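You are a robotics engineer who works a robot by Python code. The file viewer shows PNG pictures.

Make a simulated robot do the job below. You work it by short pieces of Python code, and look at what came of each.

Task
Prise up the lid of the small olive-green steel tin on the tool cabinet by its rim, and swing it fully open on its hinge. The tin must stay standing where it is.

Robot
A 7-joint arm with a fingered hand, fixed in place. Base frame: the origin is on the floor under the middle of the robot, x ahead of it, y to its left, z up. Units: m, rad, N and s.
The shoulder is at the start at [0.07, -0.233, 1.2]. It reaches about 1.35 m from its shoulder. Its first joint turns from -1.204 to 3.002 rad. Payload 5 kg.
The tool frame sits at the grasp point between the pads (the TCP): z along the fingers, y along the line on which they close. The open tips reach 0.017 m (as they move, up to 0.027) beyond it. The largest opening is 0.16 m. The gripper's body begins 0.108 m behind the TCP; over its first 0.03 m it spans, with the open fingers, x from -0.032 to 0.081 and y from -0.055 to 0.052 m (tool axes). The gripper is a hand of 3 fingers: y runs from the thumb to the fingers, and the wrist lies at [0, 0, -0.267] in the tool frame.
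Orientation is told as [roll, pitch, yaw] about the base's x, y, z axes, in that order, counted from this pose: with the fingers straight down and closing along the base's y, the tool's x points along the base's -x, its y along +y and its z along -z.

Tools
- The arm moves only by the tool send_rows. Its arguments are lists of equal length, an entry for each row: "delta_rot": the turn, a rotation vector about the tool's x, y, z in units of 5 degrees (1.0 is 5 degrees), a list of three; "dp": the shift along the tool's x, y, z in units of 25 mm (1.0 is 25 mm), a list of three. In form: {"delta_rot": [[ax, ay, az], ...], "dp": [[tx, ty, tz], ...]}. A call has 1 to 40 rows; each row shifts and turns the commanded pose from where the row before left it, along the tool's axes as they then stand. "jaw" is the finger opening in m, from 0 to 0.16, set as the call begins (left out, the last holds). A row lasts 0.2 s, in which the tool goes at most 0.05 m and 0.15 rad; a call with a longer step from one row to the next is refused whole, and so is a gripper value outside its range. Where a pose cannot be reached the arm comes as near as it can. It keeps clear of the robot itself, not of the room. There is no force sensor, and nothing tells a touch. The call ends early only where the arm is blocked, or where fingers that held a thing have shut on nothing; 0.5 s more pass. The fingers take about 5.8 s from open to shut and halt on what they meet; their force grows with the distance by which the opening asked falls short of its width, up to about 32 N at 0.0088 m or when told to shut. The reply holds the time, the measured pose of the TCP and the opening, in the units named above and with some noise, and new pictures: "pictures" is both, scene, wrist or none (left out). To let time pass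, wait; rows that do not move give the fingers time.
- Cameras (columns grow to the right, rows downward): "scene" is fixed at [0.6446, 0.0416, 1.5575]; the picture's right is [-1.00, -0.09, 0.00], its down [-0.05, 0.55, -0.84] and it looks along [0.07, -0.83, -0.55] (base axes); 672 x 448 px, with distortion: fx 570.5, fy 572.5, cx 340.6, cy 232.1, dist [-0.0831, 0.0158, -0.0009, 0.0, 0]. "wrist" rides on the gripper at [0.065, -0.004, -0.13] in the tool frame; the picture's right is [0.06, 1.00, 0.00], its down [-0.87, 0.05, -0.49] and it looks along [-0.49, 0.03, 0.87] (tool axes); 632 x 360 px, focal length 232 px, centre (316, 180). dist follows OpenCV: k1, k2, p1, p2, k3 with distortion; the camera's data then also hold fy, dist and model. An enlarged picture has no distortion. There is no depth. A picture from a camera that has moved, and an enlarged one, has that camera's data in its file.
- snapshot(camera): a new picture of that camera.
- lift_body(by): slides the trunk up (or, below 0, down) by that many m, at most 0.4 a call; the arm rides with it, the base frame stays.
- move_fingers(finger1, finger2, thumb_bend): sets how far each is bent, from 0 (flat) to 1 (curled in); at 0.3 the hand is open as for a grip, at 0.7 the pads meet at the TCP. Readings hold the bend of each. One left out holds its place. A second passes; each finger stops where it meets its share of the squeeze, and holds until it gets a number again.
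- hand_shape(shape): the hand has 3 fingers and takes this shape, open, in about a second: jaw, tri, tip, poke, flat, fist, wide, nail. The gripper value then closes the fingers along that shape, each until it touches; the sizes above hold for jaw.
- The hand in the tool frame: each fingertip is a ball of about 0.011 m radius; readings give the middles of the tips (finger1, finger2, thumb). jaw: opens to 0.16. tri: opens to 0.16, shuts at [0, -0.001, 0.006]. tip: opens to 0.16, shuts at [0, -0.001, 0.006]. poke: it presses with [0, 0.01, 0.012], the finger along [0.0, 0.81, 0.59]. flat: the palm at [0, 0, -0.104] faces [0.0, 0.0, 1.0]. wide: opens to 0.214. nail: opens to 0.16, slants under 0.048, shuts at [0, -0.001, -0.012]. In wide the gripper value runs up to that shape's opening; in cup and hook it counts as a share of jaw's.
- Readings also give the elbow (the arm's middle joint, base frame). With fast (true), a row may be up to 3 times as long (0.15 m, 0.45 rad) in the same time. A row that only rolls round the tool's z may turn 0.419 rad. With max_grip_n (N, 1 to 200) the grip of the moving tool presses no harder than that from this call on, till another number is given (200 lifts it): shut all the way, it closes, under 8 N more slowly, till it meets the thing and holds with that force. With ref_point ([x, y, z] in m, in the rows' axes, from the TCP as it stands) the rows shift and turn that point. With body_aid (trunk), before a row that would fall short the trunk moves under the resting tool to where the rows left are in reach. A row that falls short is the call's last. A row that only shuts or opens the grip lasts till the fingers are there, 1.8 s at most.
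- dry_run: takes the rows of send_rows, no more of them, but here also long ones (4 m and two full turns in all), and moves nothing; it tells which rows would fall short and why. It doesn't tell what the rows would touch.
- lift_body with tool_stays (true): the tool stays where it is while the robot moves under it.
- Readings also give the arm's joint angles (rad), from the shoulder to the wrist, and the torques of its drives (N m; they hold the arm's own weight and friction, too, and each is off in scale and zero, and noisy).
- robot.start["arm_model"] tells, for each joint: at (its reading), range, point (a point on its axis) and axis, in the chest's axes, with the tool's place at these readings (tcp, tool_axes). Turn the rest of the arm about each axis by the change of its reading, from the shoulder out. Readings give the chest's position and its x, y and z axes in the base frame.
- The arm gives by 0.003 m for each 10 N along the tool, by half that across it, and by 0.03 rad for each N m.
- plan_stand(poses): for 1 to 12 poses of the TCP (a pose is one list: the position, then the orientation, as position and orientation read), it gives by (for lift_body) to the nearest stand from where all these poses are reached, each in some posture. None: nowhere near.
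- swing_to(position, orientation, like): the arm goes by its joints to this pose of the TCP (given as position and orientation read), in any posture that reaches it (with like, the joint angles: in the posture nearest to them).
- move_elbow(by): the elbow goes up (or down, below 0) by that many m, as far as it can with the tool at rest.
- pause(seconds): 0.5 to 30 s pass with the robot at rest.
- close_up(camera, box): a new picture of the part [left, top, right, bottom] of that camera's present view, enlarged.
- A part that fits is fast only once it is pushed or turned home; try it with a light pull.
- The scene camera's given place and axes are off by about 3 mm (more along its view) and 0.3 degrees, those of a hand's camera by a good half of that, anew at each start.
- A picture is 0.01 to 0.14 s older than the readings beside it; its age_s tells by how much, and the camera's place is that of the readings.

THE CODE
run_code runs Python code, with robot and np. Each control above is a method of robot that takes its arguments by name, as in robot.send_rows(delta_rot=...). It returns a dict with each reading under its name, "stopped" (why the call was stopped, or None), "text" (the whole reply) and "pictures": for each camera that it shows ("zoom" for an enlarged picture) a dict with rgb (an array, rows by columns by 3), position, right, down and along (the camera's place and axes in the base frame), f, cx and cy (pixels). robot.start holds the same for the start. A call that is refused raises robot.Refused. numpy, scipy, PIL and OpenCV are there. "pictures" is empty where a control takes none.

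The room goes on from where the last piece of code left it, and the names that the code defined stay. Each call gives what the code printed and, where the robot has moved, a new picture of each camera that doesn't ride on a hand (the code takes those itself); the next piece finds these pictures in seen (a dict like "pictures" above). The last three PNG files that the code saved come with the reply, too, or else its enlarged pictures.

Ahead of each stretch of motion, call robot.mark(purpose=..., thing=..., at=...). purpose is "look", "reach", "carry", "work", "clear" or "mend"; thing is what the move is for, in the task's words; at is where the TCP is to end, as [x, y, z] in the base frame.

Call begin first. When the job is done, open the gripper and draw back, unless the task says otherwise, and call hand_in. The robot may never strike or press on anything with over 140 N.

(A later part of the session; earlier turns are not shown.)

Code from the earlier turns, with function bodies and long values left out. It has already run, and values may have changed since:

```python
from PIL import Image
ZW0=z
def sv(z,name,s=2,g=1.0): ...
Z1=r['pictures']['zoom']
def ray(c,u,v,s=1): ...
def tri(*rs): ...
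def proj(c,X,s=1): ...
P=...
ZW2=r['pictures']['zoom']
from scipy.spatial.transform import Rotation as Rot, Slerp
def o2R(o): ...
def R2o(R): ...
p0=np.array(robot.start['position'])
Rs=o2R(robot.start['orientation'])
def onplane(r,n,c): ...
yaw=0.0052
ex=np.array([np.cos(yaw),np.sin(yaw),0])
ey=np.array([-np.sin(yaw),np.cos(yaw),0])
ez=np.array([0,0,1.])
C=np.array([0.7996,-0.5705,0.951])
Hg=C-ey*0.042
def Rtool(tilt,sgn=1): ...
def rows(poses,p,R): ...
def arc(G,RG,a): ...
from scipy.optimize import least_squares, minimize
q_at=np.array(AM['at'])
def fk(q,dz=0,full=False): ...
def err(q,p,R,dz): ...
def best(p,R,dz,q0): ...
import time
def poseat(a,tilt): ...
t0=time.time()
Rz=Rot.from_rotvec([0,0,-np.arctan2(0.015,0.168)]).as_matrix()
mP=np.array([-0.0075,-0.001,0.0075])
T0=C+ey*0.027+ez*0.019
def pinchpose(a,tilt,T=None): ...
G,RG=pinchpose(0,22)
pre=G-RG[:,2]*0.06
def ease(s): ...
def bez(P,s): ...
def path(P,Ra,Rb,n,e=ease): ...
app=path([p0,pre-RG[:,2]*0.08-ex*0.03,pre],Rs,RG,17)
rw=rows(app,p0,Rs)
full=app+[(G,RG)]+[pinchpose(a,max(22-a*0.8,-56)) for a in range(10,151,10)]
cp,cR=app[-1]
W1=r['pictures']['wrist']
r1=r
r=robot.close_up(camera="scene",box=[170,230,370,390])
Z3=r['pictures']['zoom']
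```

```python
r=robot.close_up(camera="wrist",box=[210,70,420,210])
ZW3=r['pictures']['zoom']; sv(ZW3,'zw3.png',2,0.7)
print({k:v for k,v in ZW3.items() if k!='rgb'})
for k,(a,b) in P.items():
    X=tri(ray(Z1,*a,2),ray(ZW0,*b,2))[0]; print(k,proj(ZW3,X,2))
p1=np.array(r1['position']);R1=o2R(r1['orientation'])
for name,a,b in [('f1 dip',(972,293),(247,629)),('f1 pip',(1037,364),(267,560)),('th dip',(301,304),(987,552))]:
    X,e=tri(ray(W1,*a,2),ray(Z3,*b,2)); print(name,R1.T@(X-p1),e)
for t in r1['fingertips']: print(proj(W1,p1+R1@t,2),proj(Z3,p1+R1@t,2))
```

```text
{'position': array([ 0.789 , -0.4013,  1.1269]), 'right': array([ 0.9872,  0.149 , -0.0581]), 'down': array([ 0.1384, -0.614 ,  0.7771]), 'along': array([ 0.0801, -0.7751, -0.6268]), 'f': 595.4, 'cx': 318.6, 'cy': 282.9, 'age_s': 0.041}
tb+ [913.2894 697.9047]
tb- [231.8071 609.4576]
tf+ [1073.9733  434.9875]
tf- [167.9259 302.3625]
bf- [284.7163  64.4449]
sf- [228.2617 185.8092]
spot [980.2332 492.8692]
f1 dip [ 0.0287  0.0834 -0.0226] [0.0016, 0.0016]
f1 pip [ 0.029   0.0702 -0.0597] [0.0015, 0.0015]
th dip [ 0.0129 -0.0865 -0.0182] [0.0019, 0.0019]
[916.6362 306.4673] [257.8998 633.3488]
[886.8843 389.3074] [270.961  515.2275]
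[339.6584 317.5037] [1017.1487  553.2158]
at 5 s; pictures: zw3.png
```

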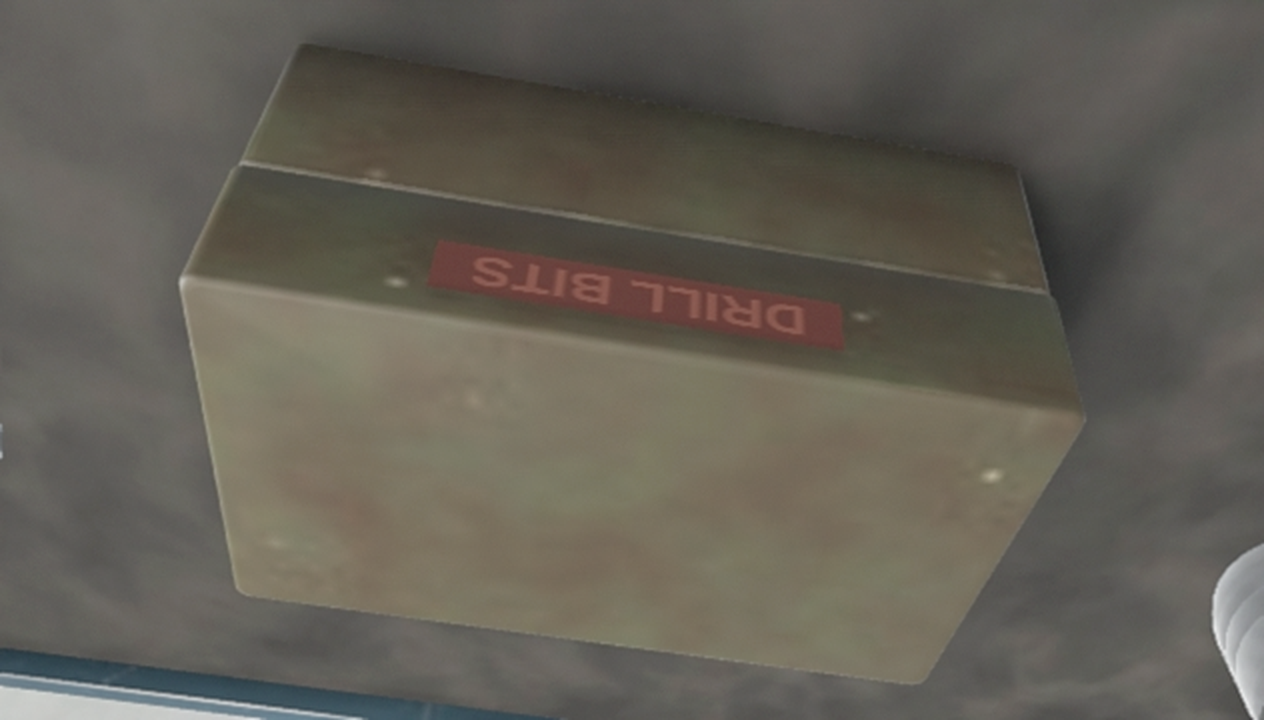

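```python
Q3={'tb+':(926,688),'tb-':(236,595),'tf+':(1087,418),'tf-':(178,281),'bf-':(300,42),'sf-':(235,165),'spot':(991,476)}
for k,(a,b) in P.items(): print(k,*tri(ray(ZW0,*b,2),ray(ZW3,*Q3[k],2)))
def pert(c,e):
    A=np.column_stack([c['right'],c['down'],c['along']]); B=A@Rot.from_rotvec(e[3:]).as_matrix()
    d=dict(c); d.update(position=c['position']+A@e[:3],right=B[:,0],down=B[:,1],along=B[:,2]); return d
keys=list(P)
X0=np.array([tri(ray(ZW0,*P[k][1],2),ray(ZW3,*Q3[k],2))[0] for k in keys])
hand=[((972,293),(247,629)),((1037,364),(267,560)),((301,304),(987,552))]
Y0=np.array([tri(ray(W1,*a,2),ray(Z3,*b,2))[0] for a,b in hand])
def res(x):
    es,ew=x[:6],x[6:12]; X=x[12:33].reshape(-1,3); Y=x[33:].reshape(-1,3); o=[es[:3]/0.003,es[3:]/0.005,ew[:3]/0.0018,ew[3:]/0.003]
    for k,p in zip(keys,X):
        o+=[(proj(pert(Z1,es),p,2)-P[k][0])/4,(proj(pert(ZW0,ew),p,2)-P[k][1])/4,(proj(pert(ZW3,ew),p,2)-Q3[k])/4]
    for (a,b),p in zip(hand,Y): o+=[(proj(pert(W1,ew),p,2)-a)/3,(proj(pert(Z3,es),p,2)-b)/3]
    # side faces of the finger joints
    o+=[[((R1.T@(Y[0]-p1))[0]-0.027)/0.0015,((R1.T@(Y[2]-p1))[0]-0.013)/0.0015]]
    return np.concatenate(o)
s=least_squares(res,np.r_[np.zeros(12),X0.ravel(),Y0.ravel()],x_scale=0.001)
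ES,EW=s.x[:6],s.x[6:12]; XX=dict(zip(keys,s.x[12:33].reshape(-1,3))); print(ES,EW,s.cost)
for k in keys: print(k,XX[k])
print((s.x[33:].reshape(-1,3)-p1)@R1)
print('hinge end',onplane(ray(pert(ZW2,EW),570,388,2),[0,0,1],XX['sf-'][2]))
```

```text
tb+ [ 0.876  -0.6106  0.9804] [0.0, 0.0]
tb- [ 0.7273 -0.6107  0.9808] [0.0006, 0.0006]
tf+ [ 0.8748 -0.5277  0.9806] [0.0004, 0.0004]
tf- [ 0.7277 -0.5284  0.9811] [0.0006, 0.0006]
bf- [ 0.7288 -0.5288  0.9059] [0.0006, 0.0006]
sf- [ 0.7277 -0.5291  0.9484] [0.0008, 0.0008]
spot [ 0.8651 -0.5445  0.9805] [0.0007, 0.0007]
[-0.0001  0.0007 -0.0011 -0.0021 -0.0013  0.0023] [ 0.0003  0.0012  0.0011 -0.0002  0.0003 -0.0013] 2.618331465346641
tb+ [ 0.8752 -0.6099  0.9818]
tb- [ 0.7284 -0.6104  0.9819]
tf+ [ 0.8744 -0.5277  0.9821]
tf- [ 0.7282 -0.5287  0.9821]
bf- [ 0.7289 -0.5295  0.9079]
sf- [ 0.7284 -0.5292  0.9496]
spot [ 0.8647 -0.5442  0.9818]
[[ 0.027   0.087  -0.0172]
 [ 0.028   0.0726 -0.0568]
 [ 0.0133 -0.0851 -0.0181]]
hinge end [ 0.7446 -0.6117  0.9496]
at 5 s; pictures: none, as the robot has not moved
```

```python
C=np.array([0.8016,-0.5692,0.9495]); Hg=C-ey*0.0422
T0=C+ey*0.026+ez*0.018
G,RG=pinchpose(0,22)
def go(poses,**kw):
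    global cp,cR
    r=robot.send_rows(**rows(poses,cp,cR),**kw); cp,cR=poses[-1]
    print(r['text']); print('cmd',cp,R2o(cR)); return r
robot.mark(purpose="reach",thing="rim of the tin's lid",at=G.tolist())
r2=go(path([cp,(cp+G)/2+ex*0.001,G],cR,RG,6),max_grip_n=14,pictures="wrist")
W2=r2['pictures']['wrist']
r=robot.close_up(camera="wrist",box=[120,40,520,268]); ZW4=r['pictures']['zoom']; sv(ZW4,'zw4.png',2,0.7)
r=robot.close_up(camera="scene",box=[180,280,360,400])
Z4=r['pictures']['zoom']; sv(Z4,'z4.png',2,0.7)
```

```text
time: 6.1
position: [0.8013, -0.5333, 0.9721]
orientation: [-0.037, -0.383, -1.464]
opening: 0.1601
shape: jaw
bend: [0.3, 0.3, 0.3]
fingertips: [[0.0152, 0.09, 0.0063], [-0.0158, 0.0908, 0.0061], [0.0001, -0.0925, 0.0056]]
joint angles: [-0.815, 2.532, 0.487, 1.658, -1.243, 0.278, 2.241]
joint torques: [51.82, 13.41, 10.63, -9.2, -0.8, -0.57, 0.15]
elbow: [0.436, -0.5375, 1.4994]
joints allow a turn about the tool's z of: [0.698, -5.236]
trunk travel left (down, up): [-0.59, 0.35]
chest position: [0.0059, -0.0051, 1.1987]
chest axes: [[1.0, 0.0, -0.0045], [0.0, 1.0, 0.0045], [0.0045, -0.0045, 1.0]]
cmd [ 0.8017 -0.5334  0.9716] [-0.0359 -0.3824 -1.4696]
at 6 s; pictures: scene, zw4.png, z4.png
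```

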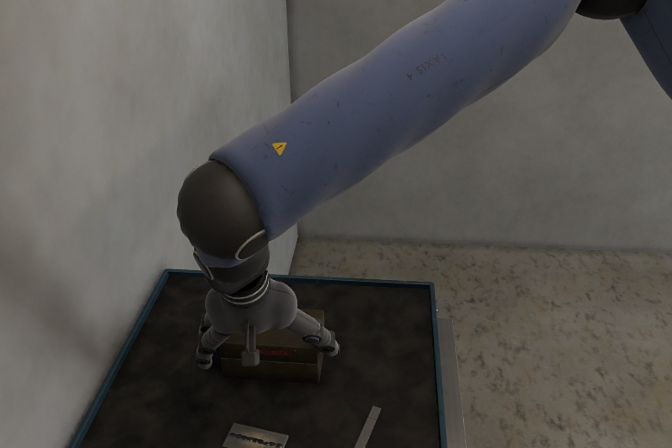

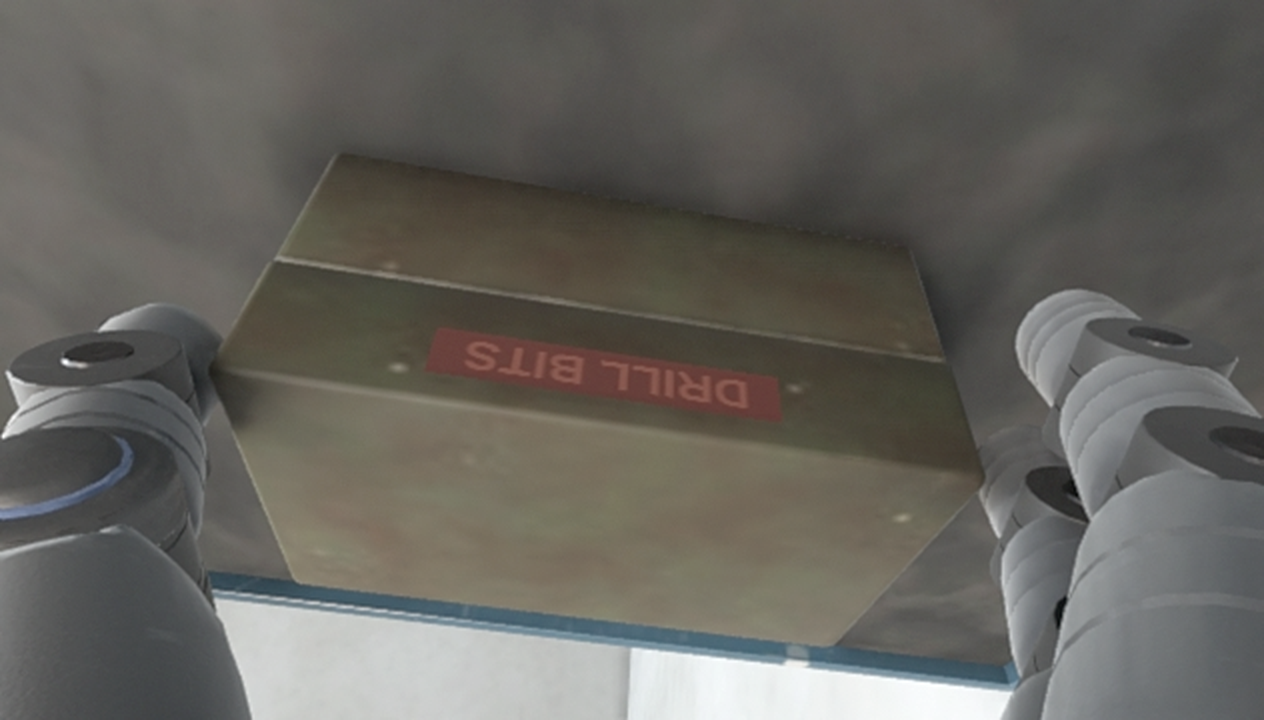

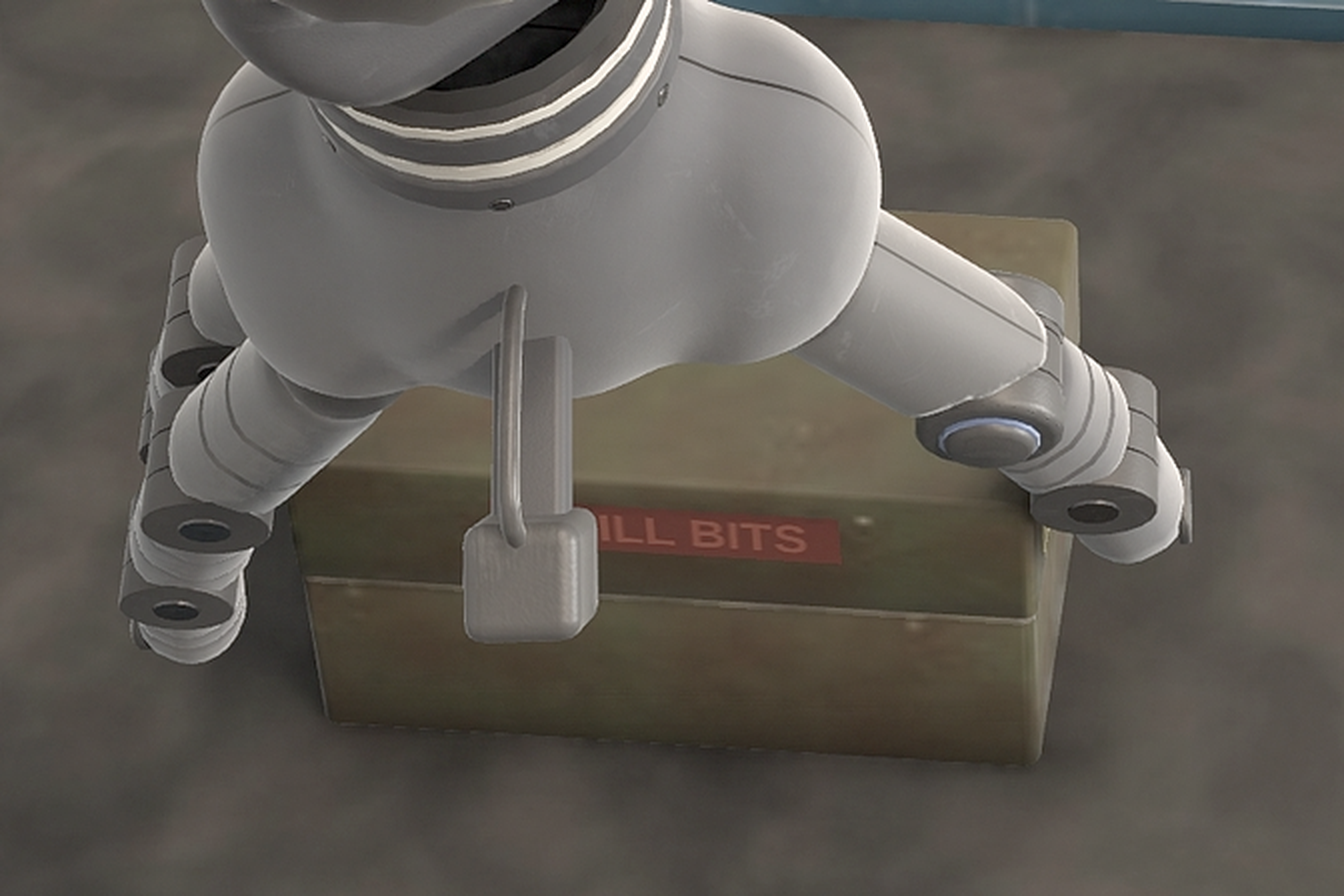

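```python
for k in keys: print(k,proj(pert(Z4,ES),XX[k],2),proj(pert(ZW4,EW),XX[k],2))
r=robot.move_fingers(finger2=0.39,thumb_bend=0.39); print(r['text']); r3=r
def look(n,sbox=[180,280,360,400],wbox=[120,40,520,268]):
    a=robot.close_up(camera="wrist",box=wbox)['pictures']['zoom']; sv(a,f'zw{n}.png',2,0.7)
    b=robot.close_up(camera="scene",box=sbox)['pictures']['zoom']; sv(b,f'z{n}.png',2,0.7)
    return a,b
ZW5,Z5=look(5)
```

```text
tb+ [381.4118 182.4812] [836.8701 642.1419]
tb- [1078.9816  219.8697] [296.3613 578.0548]
tf+ [279.198  460.2377] [996.7849 469.8241]
tf- [1032.0653  502.9663] [204.7927 359.9403]
bf- [1038.3313  767.1738] [336.5082 143.7053]
sf- [1035.4391  620.9971] [272.5178 249.3633]
spot [350.5958 404.5832] [908.32   508.9409]
time: 7.3
position: [0.8012, -0.5333, 0.9722]
orientation: [-0.037, -0.383, -1.464]
opening: 0.1765
shape: fingers
bend: [0.3, 0.32, 0.1]
fingertips: [[0.0152, 0.09, 0.0063], [-0.0159, 0.0873, 0.0064], [0.0004, -0.1012, -0.0008]]
joint angles: [-0.815, 2.532, 0.487, 1.658, -1.243, 0.278, 2.241]
joint torques: [51.07, 14.49, 10.57, -8.39, -0.94, -0.46, 0.0]
elbow: [0.436, -0.5375, 1.4994]
trunk travel left (down, up): [-0.59, 0.35]
chest position: [0.0059, -0.005, 1.1986]
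chest axes: [[1.0, 0.0, -0.0045], [0.0, 1.0, 0.0045], [0.0045, -0.0045, 1.0]]
at 7 s; pictures: scene, zw5.png, z5.png
```

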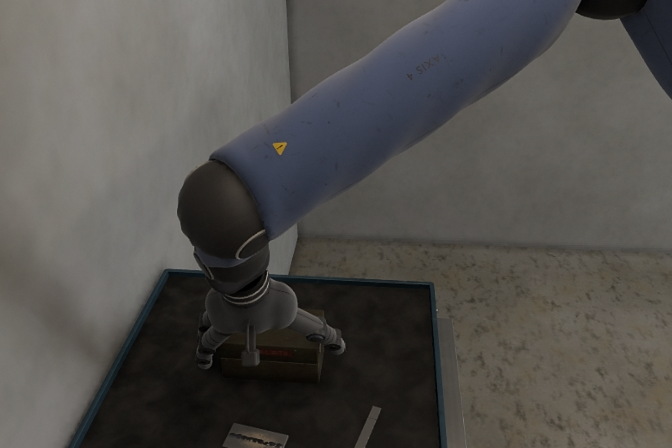

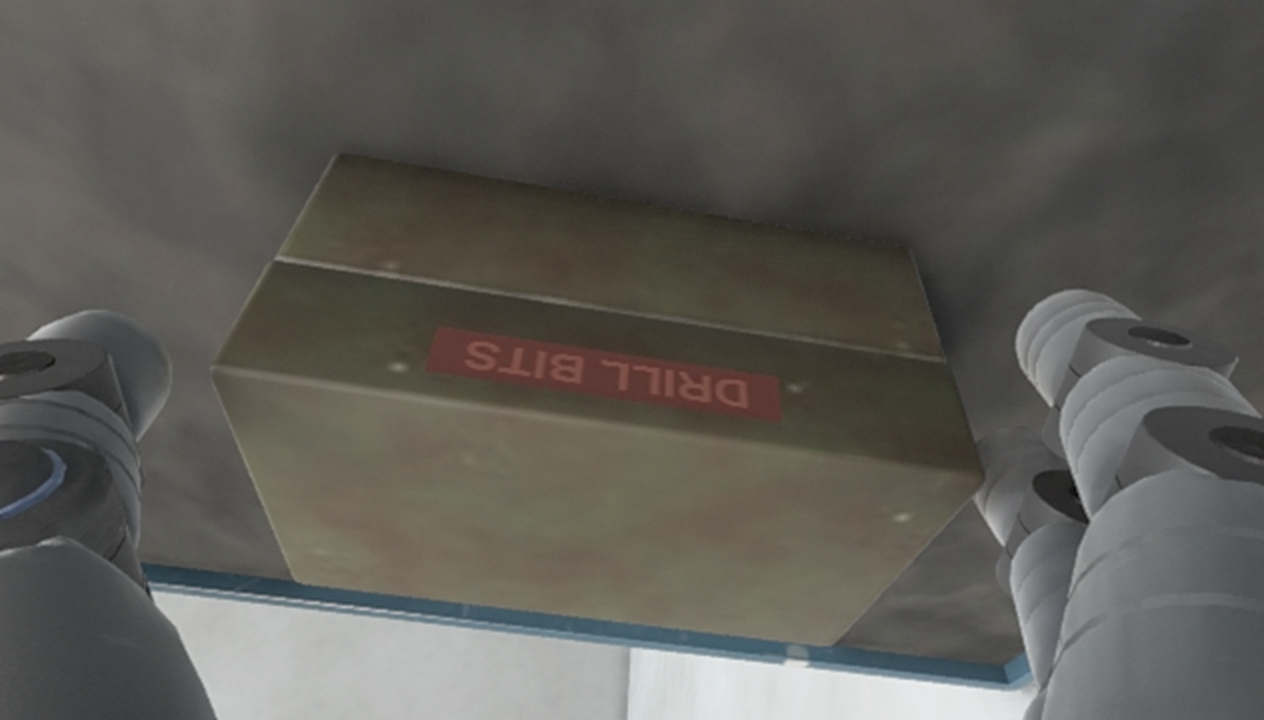

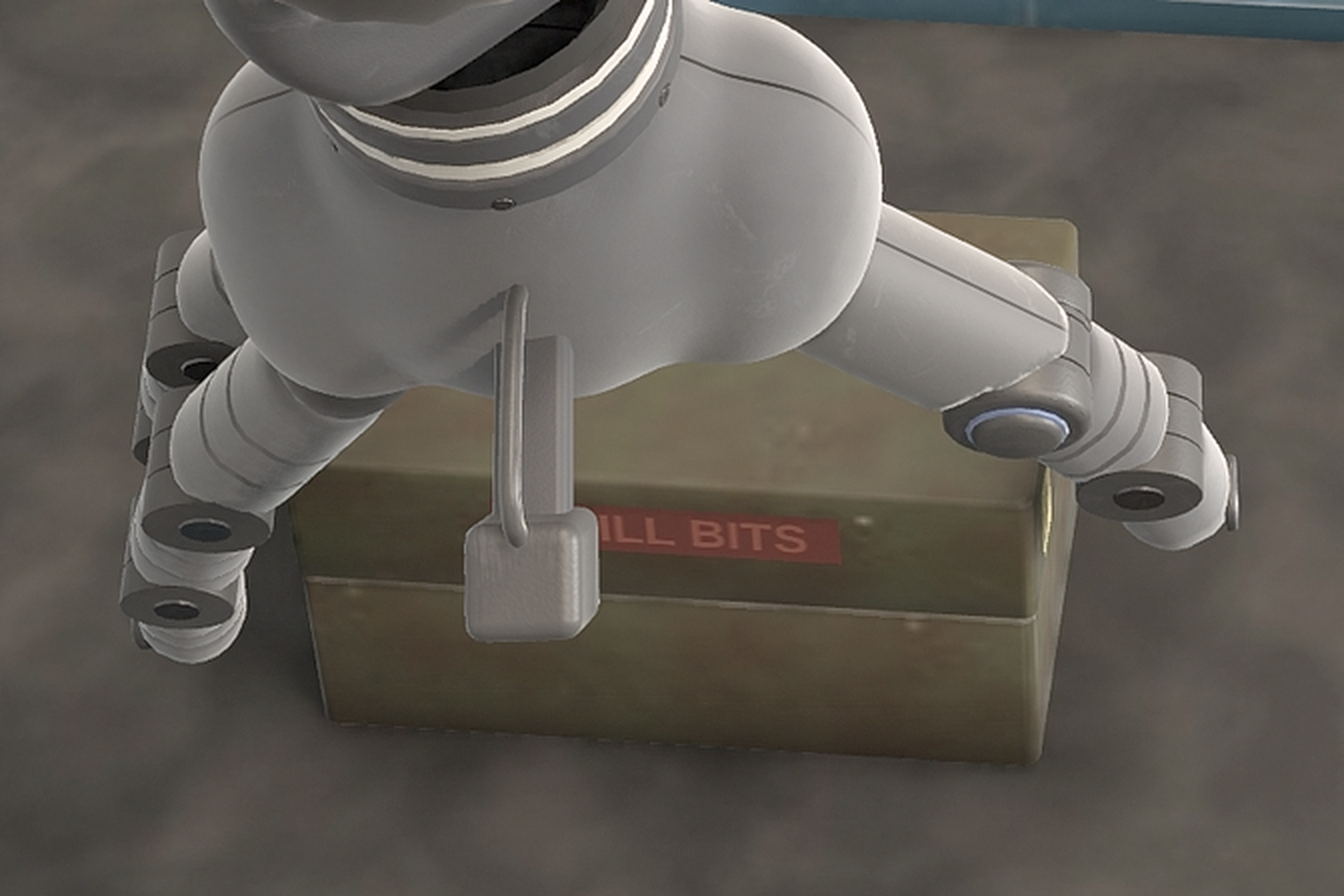

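```python
print(robot.snapshot(camera="wrist")['text'])
r=robot.pause(seconds=0.5); print(r['text'])
```

```text
taken
time: 7.8
position: [0.8012, -0.5332, 0.9722]
orientation: [-0.037, -0.383, -1.464]
opening: 0.1718
shape: fingers
bend: [0.3, 0.34, 0.32]
fingertips: [[0.0152, 0.09, 0.0063], [-0.0153, 0.083, 0.0067], [-0.0001, -0.0959, 0.0018]]
joint angles: [-0.815, 2.532, 0.487, 1.658, -1.243, 0.278, 2.241]
joint torques: [52.1, 14.45, 11.26, -7.57, -0.95, -0.4, 0.03]
elbow: [0.436, -0.5375, 1.4994]
trunk travel left (down, up): [-0.59, 0.35]
chest position: [0.0059, -0.005, 1.1986]
chest axes: [[1.0, 0.0, -0.0045], [0.0, 1.0, 0.0045], [0.0045, -0.0045, 1.0]]
at 8 s; pictures: scene
```

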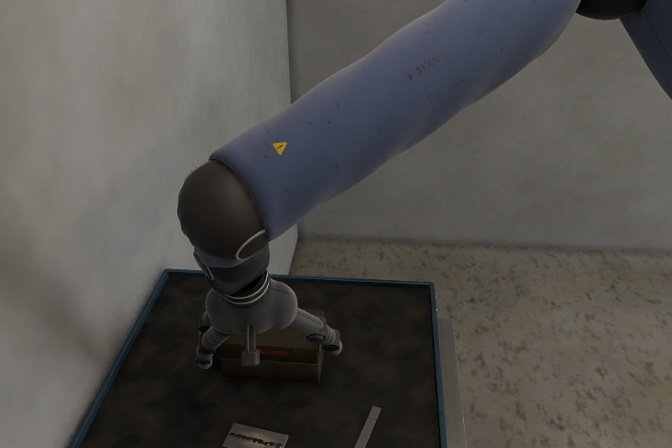

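```python
r=robot.pause(seconds=1.5); print(r['text']); r3=r
ZW5,Z5=look(5)
```

```text
time: 9.3
position: [0.8013, -0.5334, 0.972]
orientation: [-0.037, -0.38, -1.464]
opening: 0.1692
shape: fingers
bend: [0.3, 0.38, 0.33]
fingertips: [[0.0152, 0.09, 0.0063], [-0.015, 0.0749, 0.006], [-0.0002, -0.0939, 0.0025]]
joint angles: [-0.815, 2.532, 0.487, 1.66, -1.243, 0.278, 2.239]
joint torques: [50.53, 14.79, 11.07, -8.82, -1.46, -0.22, 0.24]
elbow: [0.436, -0.5375, 1.4994]
trunk travel left (down, up): [-0.59, 0.35]
chest position: [0.0061, -0.0051, 1.1986]
chest axes: [[1.0, 0.0, -0.0047], [0.0, 1.0, 0.0046], [0.0047, -0.0046, 1.0]]
at 9 s; pictures: scene, zw5.png, z5.png
```

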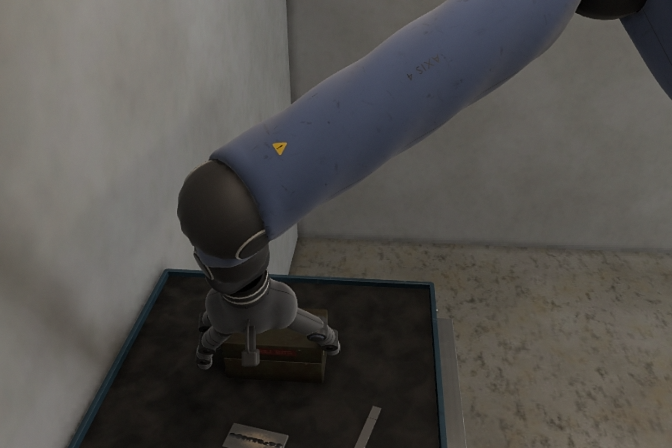

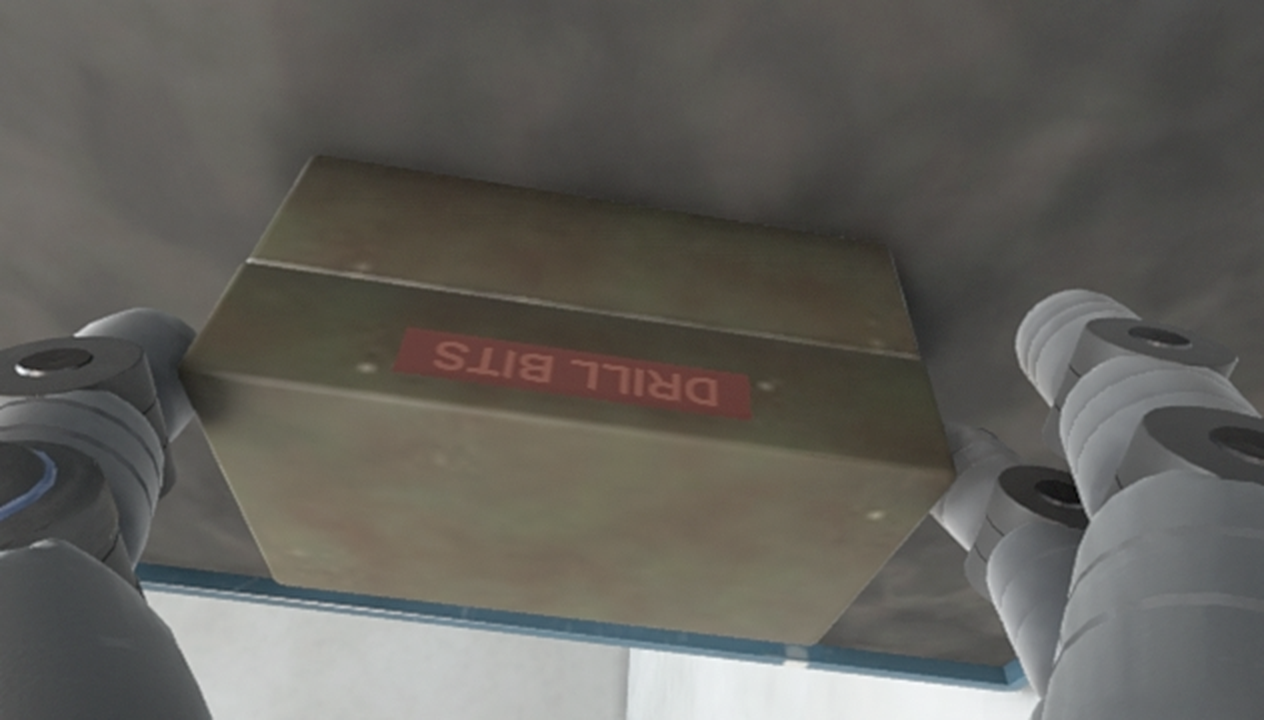

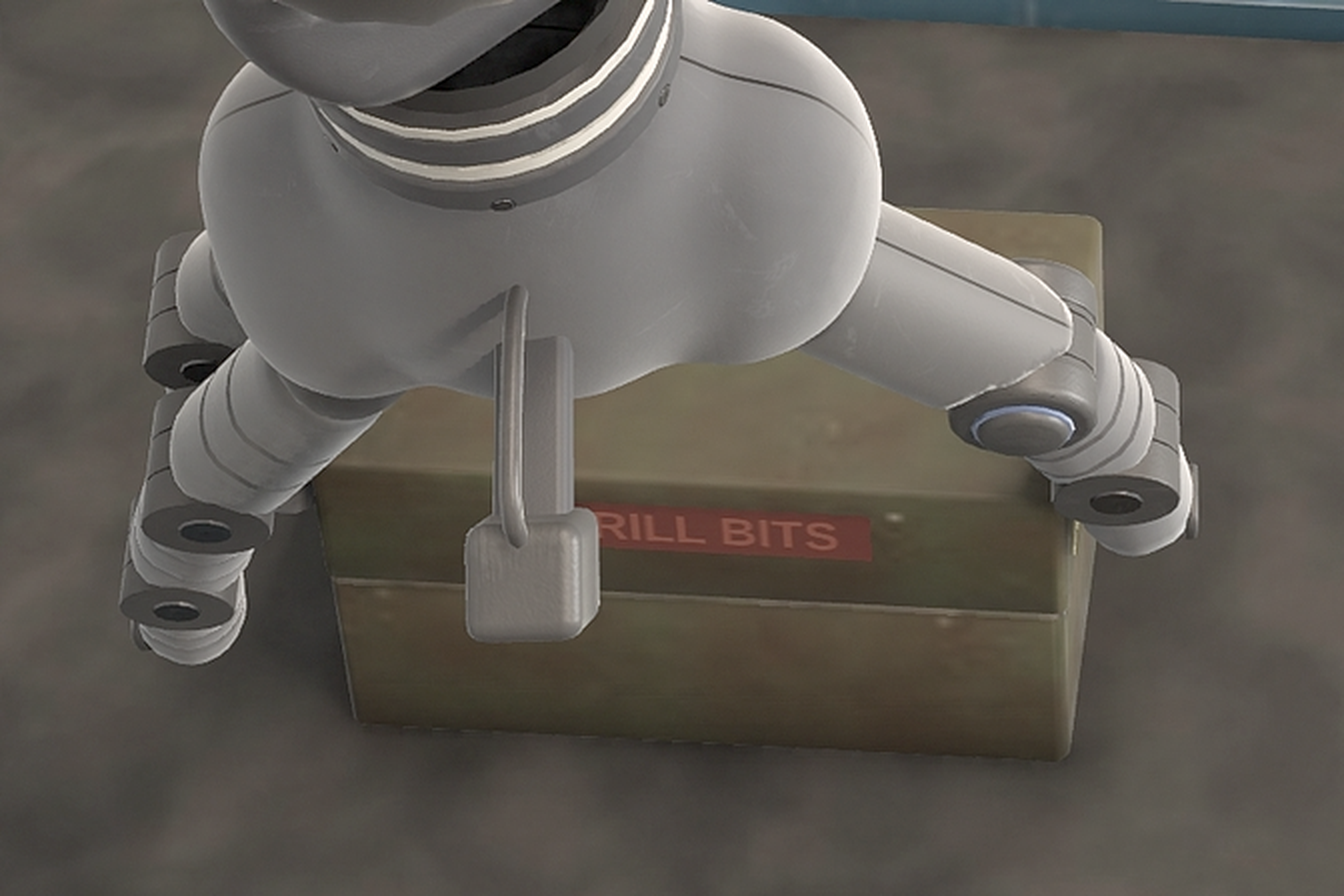

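```python
def bp(c,uv,z): return onplane(ray(pert(c,ES),*uv,2),[0,0,1],z)
A=np.array([bp(Z4,(1038,767),0.908),bp(Z4,(1033,619),0.9495),bp(Z4,(1079,220),0.982),bp(Z4,(328,721),0.908),bp(Z4,(307,578),0.9495)])
B=np.array([bp(Z5,(1068,761),0.908),bp(Z5,(1062,612),0.9495),bp(Z5,(1103,215),0.982),bp(Z5,(357,722),0.908),bp(Z5,(335,579),0.9495)])
print(B-A)
s=least_squares(lambda x:((Rot.from_rotvec([0,0,x[2]]).apply(A-C)+C+[x[0],x[1],0])-B).ravel(),[0,0,0]); print(s.x,np.degrees(s.x[2]))
C0=C.copy(); yaw0=yaw
C=C+[s.x[0],s.x[1],0]; yaw=yaw+s.x[2]
ex=np.array([np.cos(yaw),np.sin(yaw),0]); ey=np.array([-np.sin(yaw),np.cos(yaw),0]); Hg=C-ey*0.0422
gp,gR=cp.copy(),cR.copy()
ft=np.array(r3['fingertips']); F2=gp+gR@ft[1]; TH=gp+gR@ft[2]; u=(F2-TH)/np.linalg.norm(F2-TH); Pm=(F2+TH)/2
print('tips in tin frame',[(x-C)@np.column_stack([ex,ey,ez]) for x in (F2,TH)])
def lag(a):  # how far the hand lags the lid (the lid pivots between the tips)
    return a-np.interp(a,[0,20,60,90,110,130,200],[0,19,54,72,78,79,79])
def swing(a):
    N=Rot.from_rotvec(-u*np.radians(lag(a))).as_matrix(); M=Rot.from_rotvec(ex*np.radians(a)).as_matrix()
    return Hg+M@(Pm+N@(gp-Pm)-Hg), M@N@gR
print(robot.dry_run(**rows([swing(a) for a in range(5,161,5)],cp,cR))['text'])
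```

```text
[[-0.0058 -0.0021  0.    ]
 [-0.0054 -0.0023  0.    ]
 [-0.0048 -0.002   0.    ]
 [-0.0059 -0.0002  0.    ]
 [-0.0056 -0.0002  0.    ]]
[-0.0052 -0.0012  0.0127] 0.730189931562725
tips in tin frame [array([0.0818, 0.026 , 0.0197]), array([-0.0876,  0.0292,  0.023 ])]
every row is in reach
fingertips at the last pose, as now bent (base frame): [[0.891, -0.664, 0.982], [0.879, -0.681, 0.955], [0.71, -0.689, 0.953]]
at 9 s; pictures: scene
```

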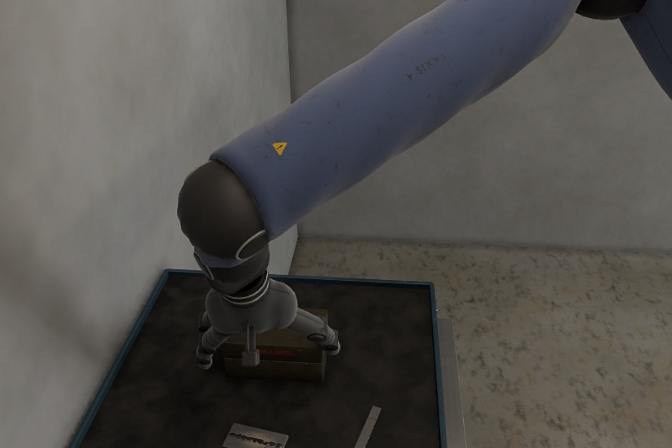

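```python
Hg=Hg-ey*0.0015
robot.mark(purpose="work",thing="lid of the olive-green tin",at=swing(15)[0].tolist())
r=go([swing(a) for a in (0.5,2,4.5,8,11.5,14,15)])
ZW6,Z6=look(6)
```

```text
time: 11.3
position: [0.8014, -0.5417, 0.9932]
orientation: [-0.014, -0.136, -1.474]
opening: 0.1695
shape: fingers
bend: [0.3, 0.38, 0.33]
fingertips: [[0.0152, 0.09, 0.0063], [-0.0151, 0.0748, 0.0065], [0.0003, -0.0941, -0.0003]]
joint angles: [-0.771, 2.416, 0.513, 1.593, -1.197, 0.442, 2.115]
joint torques: [48.55, 19.48, 12.39, -8.99, -0.38, -0.03, 0.08]
elbow: [0.3941, -0.5904, 1.4862]
joints allow a turn about the tool's z of: [0.873, -5.236]
trunk travel left (down, up): [-0.59, 0.35]
chest position: [0.005, -0.0063, 1.1995]
chest axes: [[1.0, -0.0001, -0.0043], [0.0001, 1.0, 0.0049], [0.0043, -0.0049, 1.0]]
cmd [ 0.8019 -0.5418  0.9916] [-0.0154 -0.1344 -1.4746]
at 11 s; pictures: scene, zw6.png, z6.png
```

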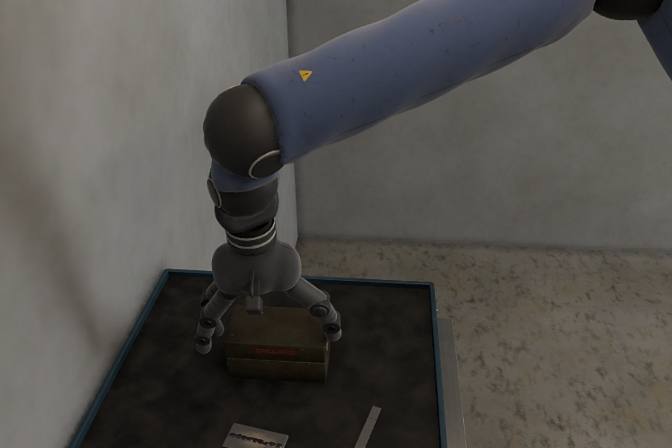

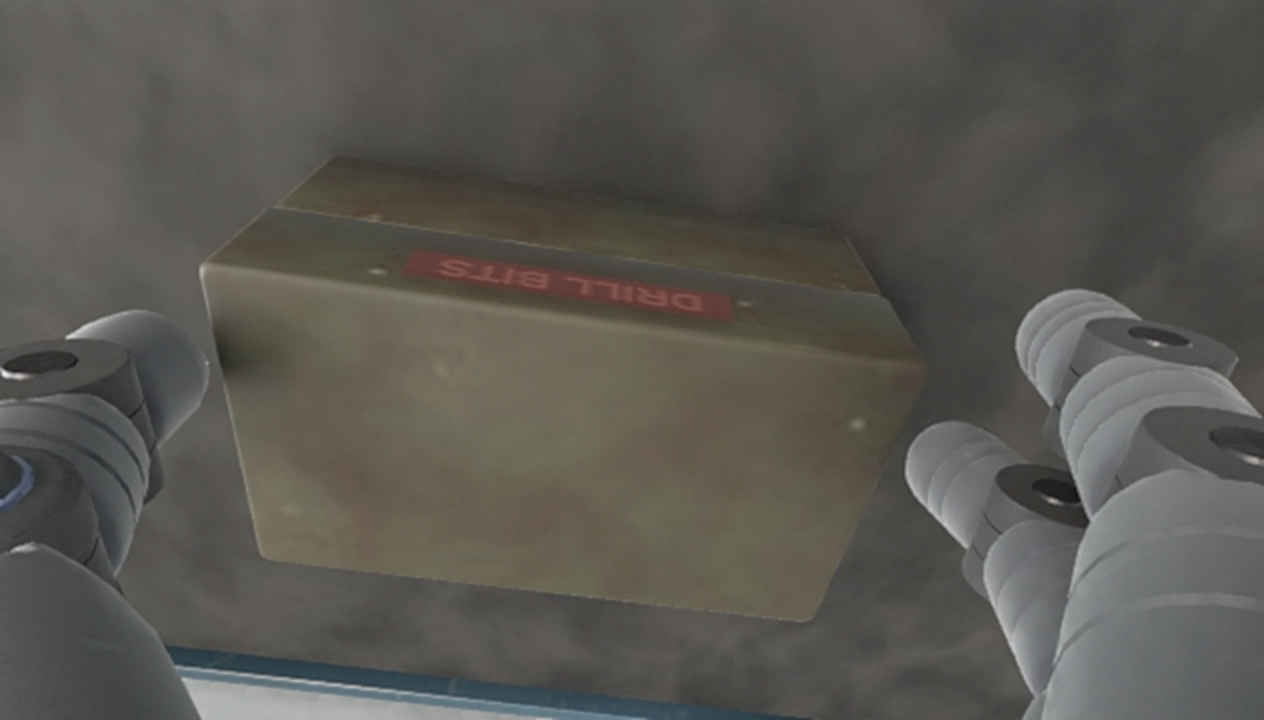

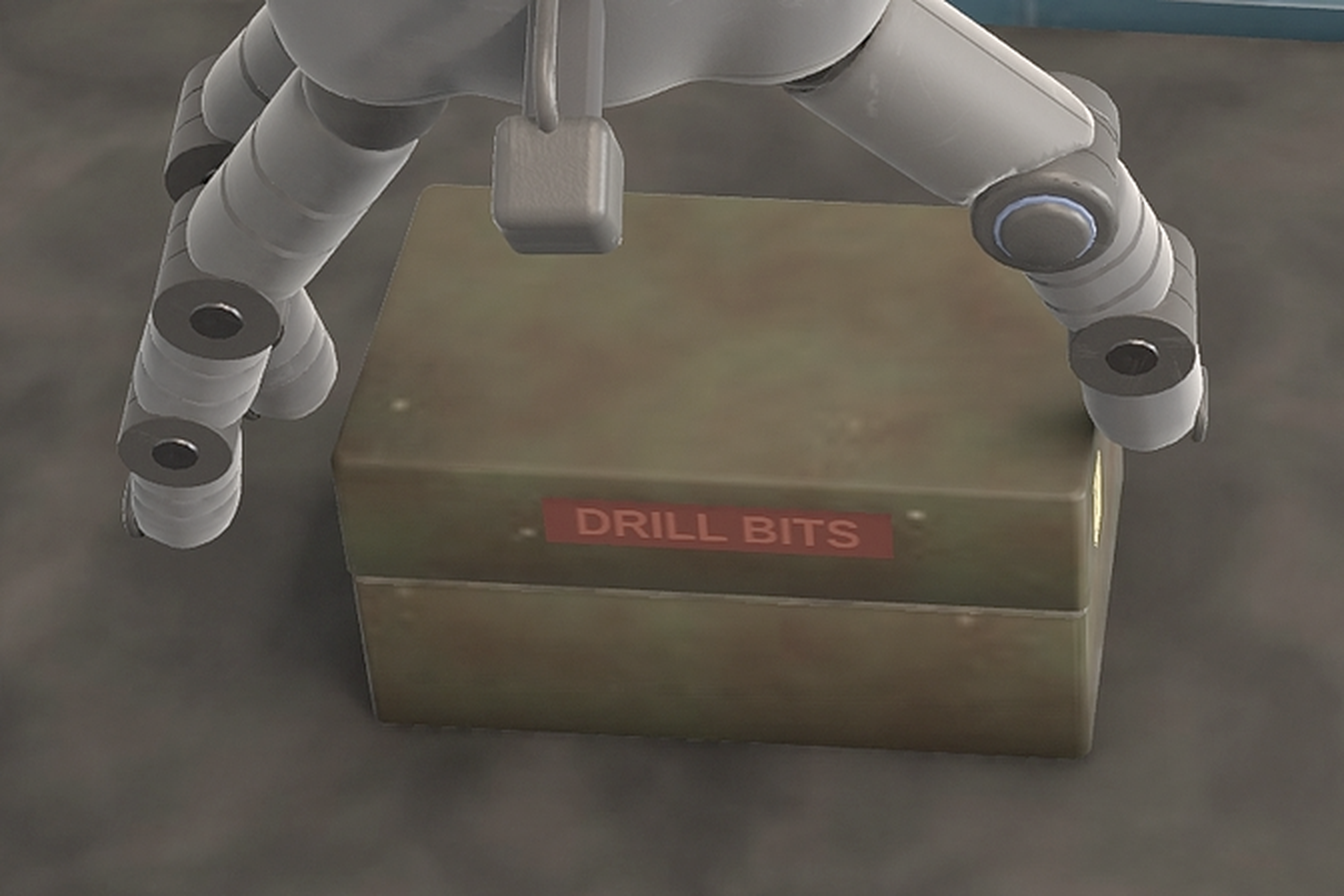

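```python
FW={'tf-':(198,267),'tf+':(926,368),'tb+':(813,623),'tb-':(260,557),'spot':(857,424),'bf-':(333,154),'sf-':(272,207)}
FS={'tf+':(330,459),'tb+':(423,183),'tf-':(1087,492),'bf-':(1090,758),'sf-':(1085,609),'spot':(400,405)}
def mv(X,x): return Rot.from_rotvec([0,0,x[2]]).apply(X-C0)+C0+[x[0],x[1],x[3] if len(x)>3 else 0]
sw=least_squares(lambda x:np.concatenate([proj(pert(ZW6,EW),mv(XX[k],x),2)-v for k,v in FW.items()]),np.zeros(4),x_scale=0.001); print(sw.x,sw.fun.round(1))
ss=least_squares(lambda x:np.concatenate([proj(pert(Z6,ES),mv(XX[k],x),2)-v for k,v in FS.items()]),np.zeros(3),x_scale=0.001); print(ss.x,ss.fun.round(1))
robot.mark(purpose="mend",thing="rim of the tin's lid",at=[0.80,-0.538,0.964])
r=robot.move_fingers(finger2=0.335); print(r['text']); r4=r
```

```text
[-0.0098 -0.0024  0.0083  0.0008] [ 1.2 -2.6  3.3 -0.  -2.7 -1.4  1.5  0.4 -1.1  0.7 -0.3  2.1 -2.9  1.4]
[-0.0091 -0.0022  0.0184] [ 0.7  1.1 -1.2 -1.  -1.4  0.7 -0.9 -1.3  2.7  1.6  0.  -1.3]
time: 12.6
position: [0.8016, -0.5418, 0.9931]
orientation: [-0.014, -0.139, -1.472]
opening: 0.1696
shape: fingers
bend: [0.3, 0.33, 0.33]
fingertips: [[0.0152, 0.09, 0.0063], [-0.0151, 0.0845, 0.0063], [0.0003, -0.0941, -0.0003]]
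joint angles: [-0.771, 2.416, 0.513, 1.593, -1.197, 0.442, 2.114]
joint torques: [49.19, 18.18, 13.74, -8.07, -0.39, -0.23, 0.11]
elbow: [0.3941, -0.5904, 1.4862]
trunk travel left (down, up): [-0.59, 0.35]
chest position: [0.0051, -0.0063, 1.1994]
chest axes: [[1.0, 0.0, -0.0043], [0.0, 1.0, 0.005], [0.0043, -0.005, 1.0]]
at 13 s; pictures: scene
```

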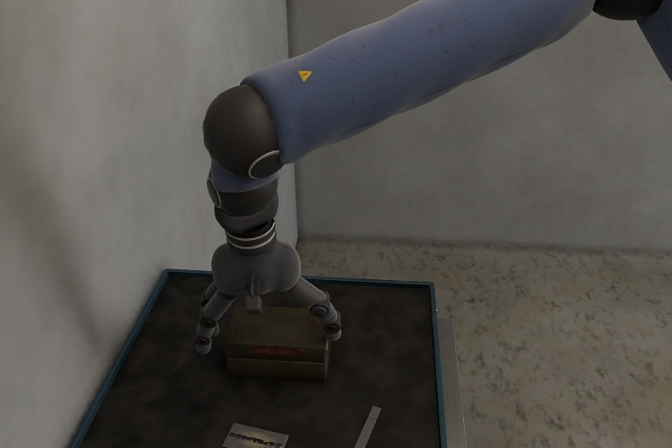

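```python
import cv2
ZW7=robot.close_up(camera="wrist",box=[120,40,520,268])['pictures']['zoom']
Z7=robot.close_up(camera="scene",box=[180,280,360,400])['pictures']['zoom']
def overlay(z,e,r,name,pts=()):
    a=((z['rgb']/255.)**0.7*255).astype(np.uint8); a=cv2.resize(a,None,fx=2,fy=2,interpolation=cv2.INTER_CUBIC); c=pert(z,e)
    p=np.array(r['position']);R=o2R(r['orientation'])
    for t in r['fingertips']:
        X=p+R@t; d=X-c['position']; d/=np.linalg.norm(d); e1=np.cross(d,[0,0,1]); e1/=np.linalg.norm(e1); e2=np.cross(d,e1)
        cv2.polylines(a,[np.array([proj(c,X+0.011*(e1*np.cos(k)+e2*np.sin(k)),2) for k in np.linspace(0,6.283,40)]).round().astype(np.int32)],True,(255,0,0),1)
    for X in pts: cv2.circle(a,tuple(int(v) for v in proj(c,X,2).round()),3,(0,255,0),-1)
    Image.fromarray(a).save(name)
overlay(ZW7,EW,r4,'a.png',[mv(v,sw.x) for v in XX.values()]); overlay(Z7,ES,r4,'b.png',[mv(v,ss.x) for v in XX.values()])
```

```text
at 13 s; pictures: a.png, b.png
```

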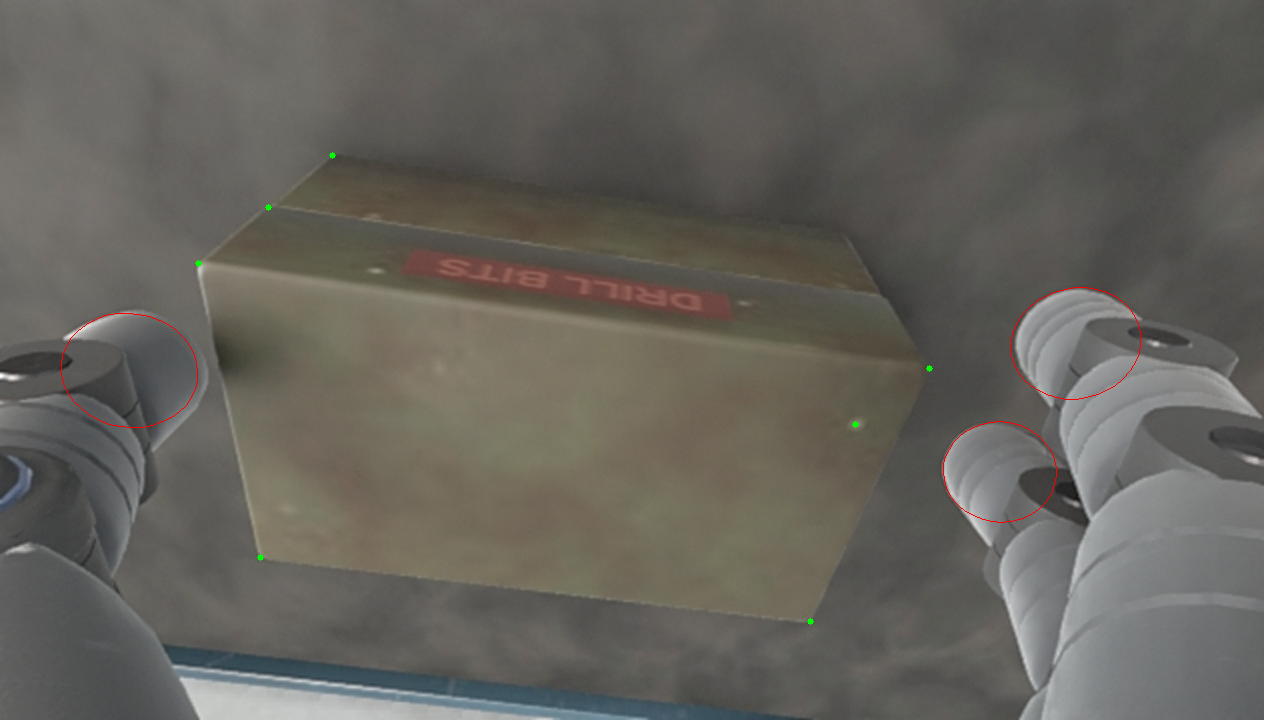

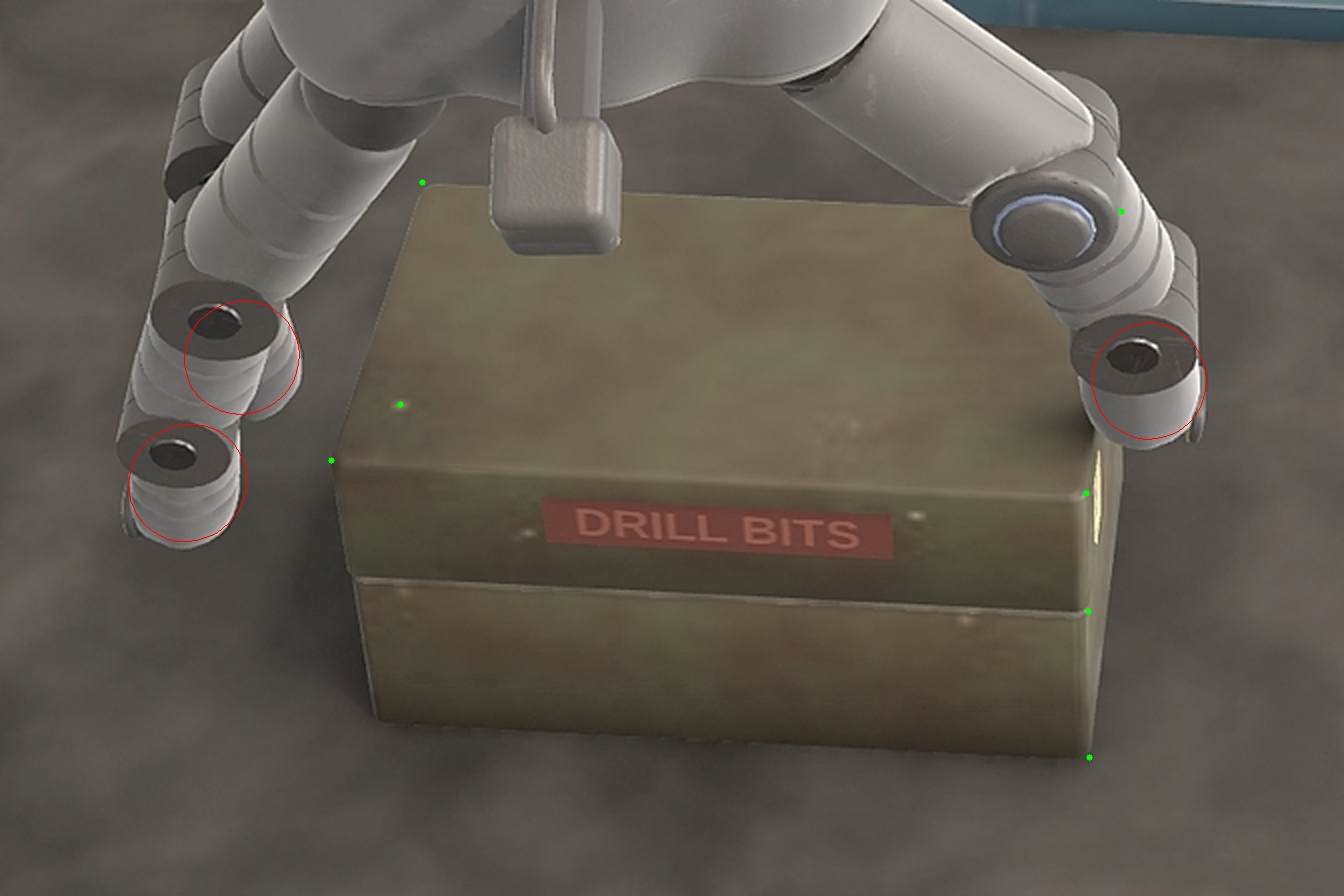

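```python
p=np.array(r4['position']);R=o2R(r4['orientation'])
print('th dip',R.T@(tri(ray(pert(ZW7,EW),35,365,2),ray(pert(Z7,ES),1133,356,2))[0]-p))
C=C0+[-0.0096,-0.0024,0]; yaw=yaw0+0.013
ex=np.array([np.cos(yaw),np.sin(yaw),0]); ey=np.array([-np.sin(yaw),np.cos(yaw),0]); Hg=C-ey*0.0422
ut=np.array([-0.0154,0.170,0.005]); ut/=np.linalg.norm(ut)
ax=np.cross(ut,[0,1,0]); Rz=Rot.from_rotvec(ax/np.linalg.norm(ax)*np.arccos(ut[1])).as_matrix()
ft=np.array(r4['fingertips']); mP=(ft[1]+ft[2])/2+[0,0.001,0]
T0=C+ey*0.025+ez*0.0135
G,RG=pinchpose(0,22)
robot.mark(purpose="mend",thing="rim of the tin's lid",at=G.tolist())
pp=path([cp,G-RG[:,2]*0.022,G],cR,RG,6)
for q,Q in pp: print([((q+Q@t-C)@np.column_stack([ex,ey,ez])) for t in ft[1:]])
r5=go(pp)
ZW8,Z8=look(8)
```

```text
th dip [ 0.0126 -0.0919 -0.0242]
[array([0.0947, 0.0219, 0.0357]), array([-0.0845,  0.0243,  0.0424])]
[array([0.0923, 0.0252, 0.0328]), array([-0.087 ,  0.0272,  0.0384])]
[array([0.0901, 0.0275, 0.0277]), array([-0.0892,  0.0289,  0.032 ])]
[array([0.0889, 0.0275, 0.0213]), array([-0.0905,  0.0282,  0.0242])]
[array([0.0886, 0.026 , 0.0153]), array([-0.0907,  0.026 ,  0.0173])]
[array([0.0887, 0.025 , 0.0127]), array([-0.0907,  0.0248,  0.0143])]
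time: 14.2
position: [0.7935, -0.5384, 0.9637]
orientation: [-0.009, -0.384, -1.456]
opening: 0.1696
shape: fingers
bend: [0.3, 0.33, 0.33]
fingertips: [[0.0152, 0.09, 0.0063], [-0.0154, 0.0847, 0.0066], [0.0003, -0.0941, -0.0003]]
joint angles: [-0.803, 2.503, 0.48, 1.703, -1.216, 0.229, 2.253]
joint torques: [50.98, 15.34, 12.52, -7.2, -0.8, -0.58, 0.31]
elbow: [0.4257, -0.5541, 1.4975]
joints allow a turn about the tool's z of: [0.698, -5.236]
trunk travel left (down, up): [-0.59, 0.35]
chest position: [0.005, -0.0048, 1.1989]
chest axes: [[1.0, -0.0001, -0.0045], [0.0002, 1.0, 0.0044], [0.0045, -0.0044, 1.0]]
cmd [ 0.7944 -0.5382  0.963 ] [-0.0072 -0.3836 -1.4552]
at 14 s; pictures: scene, zw8.png, z8.png
```

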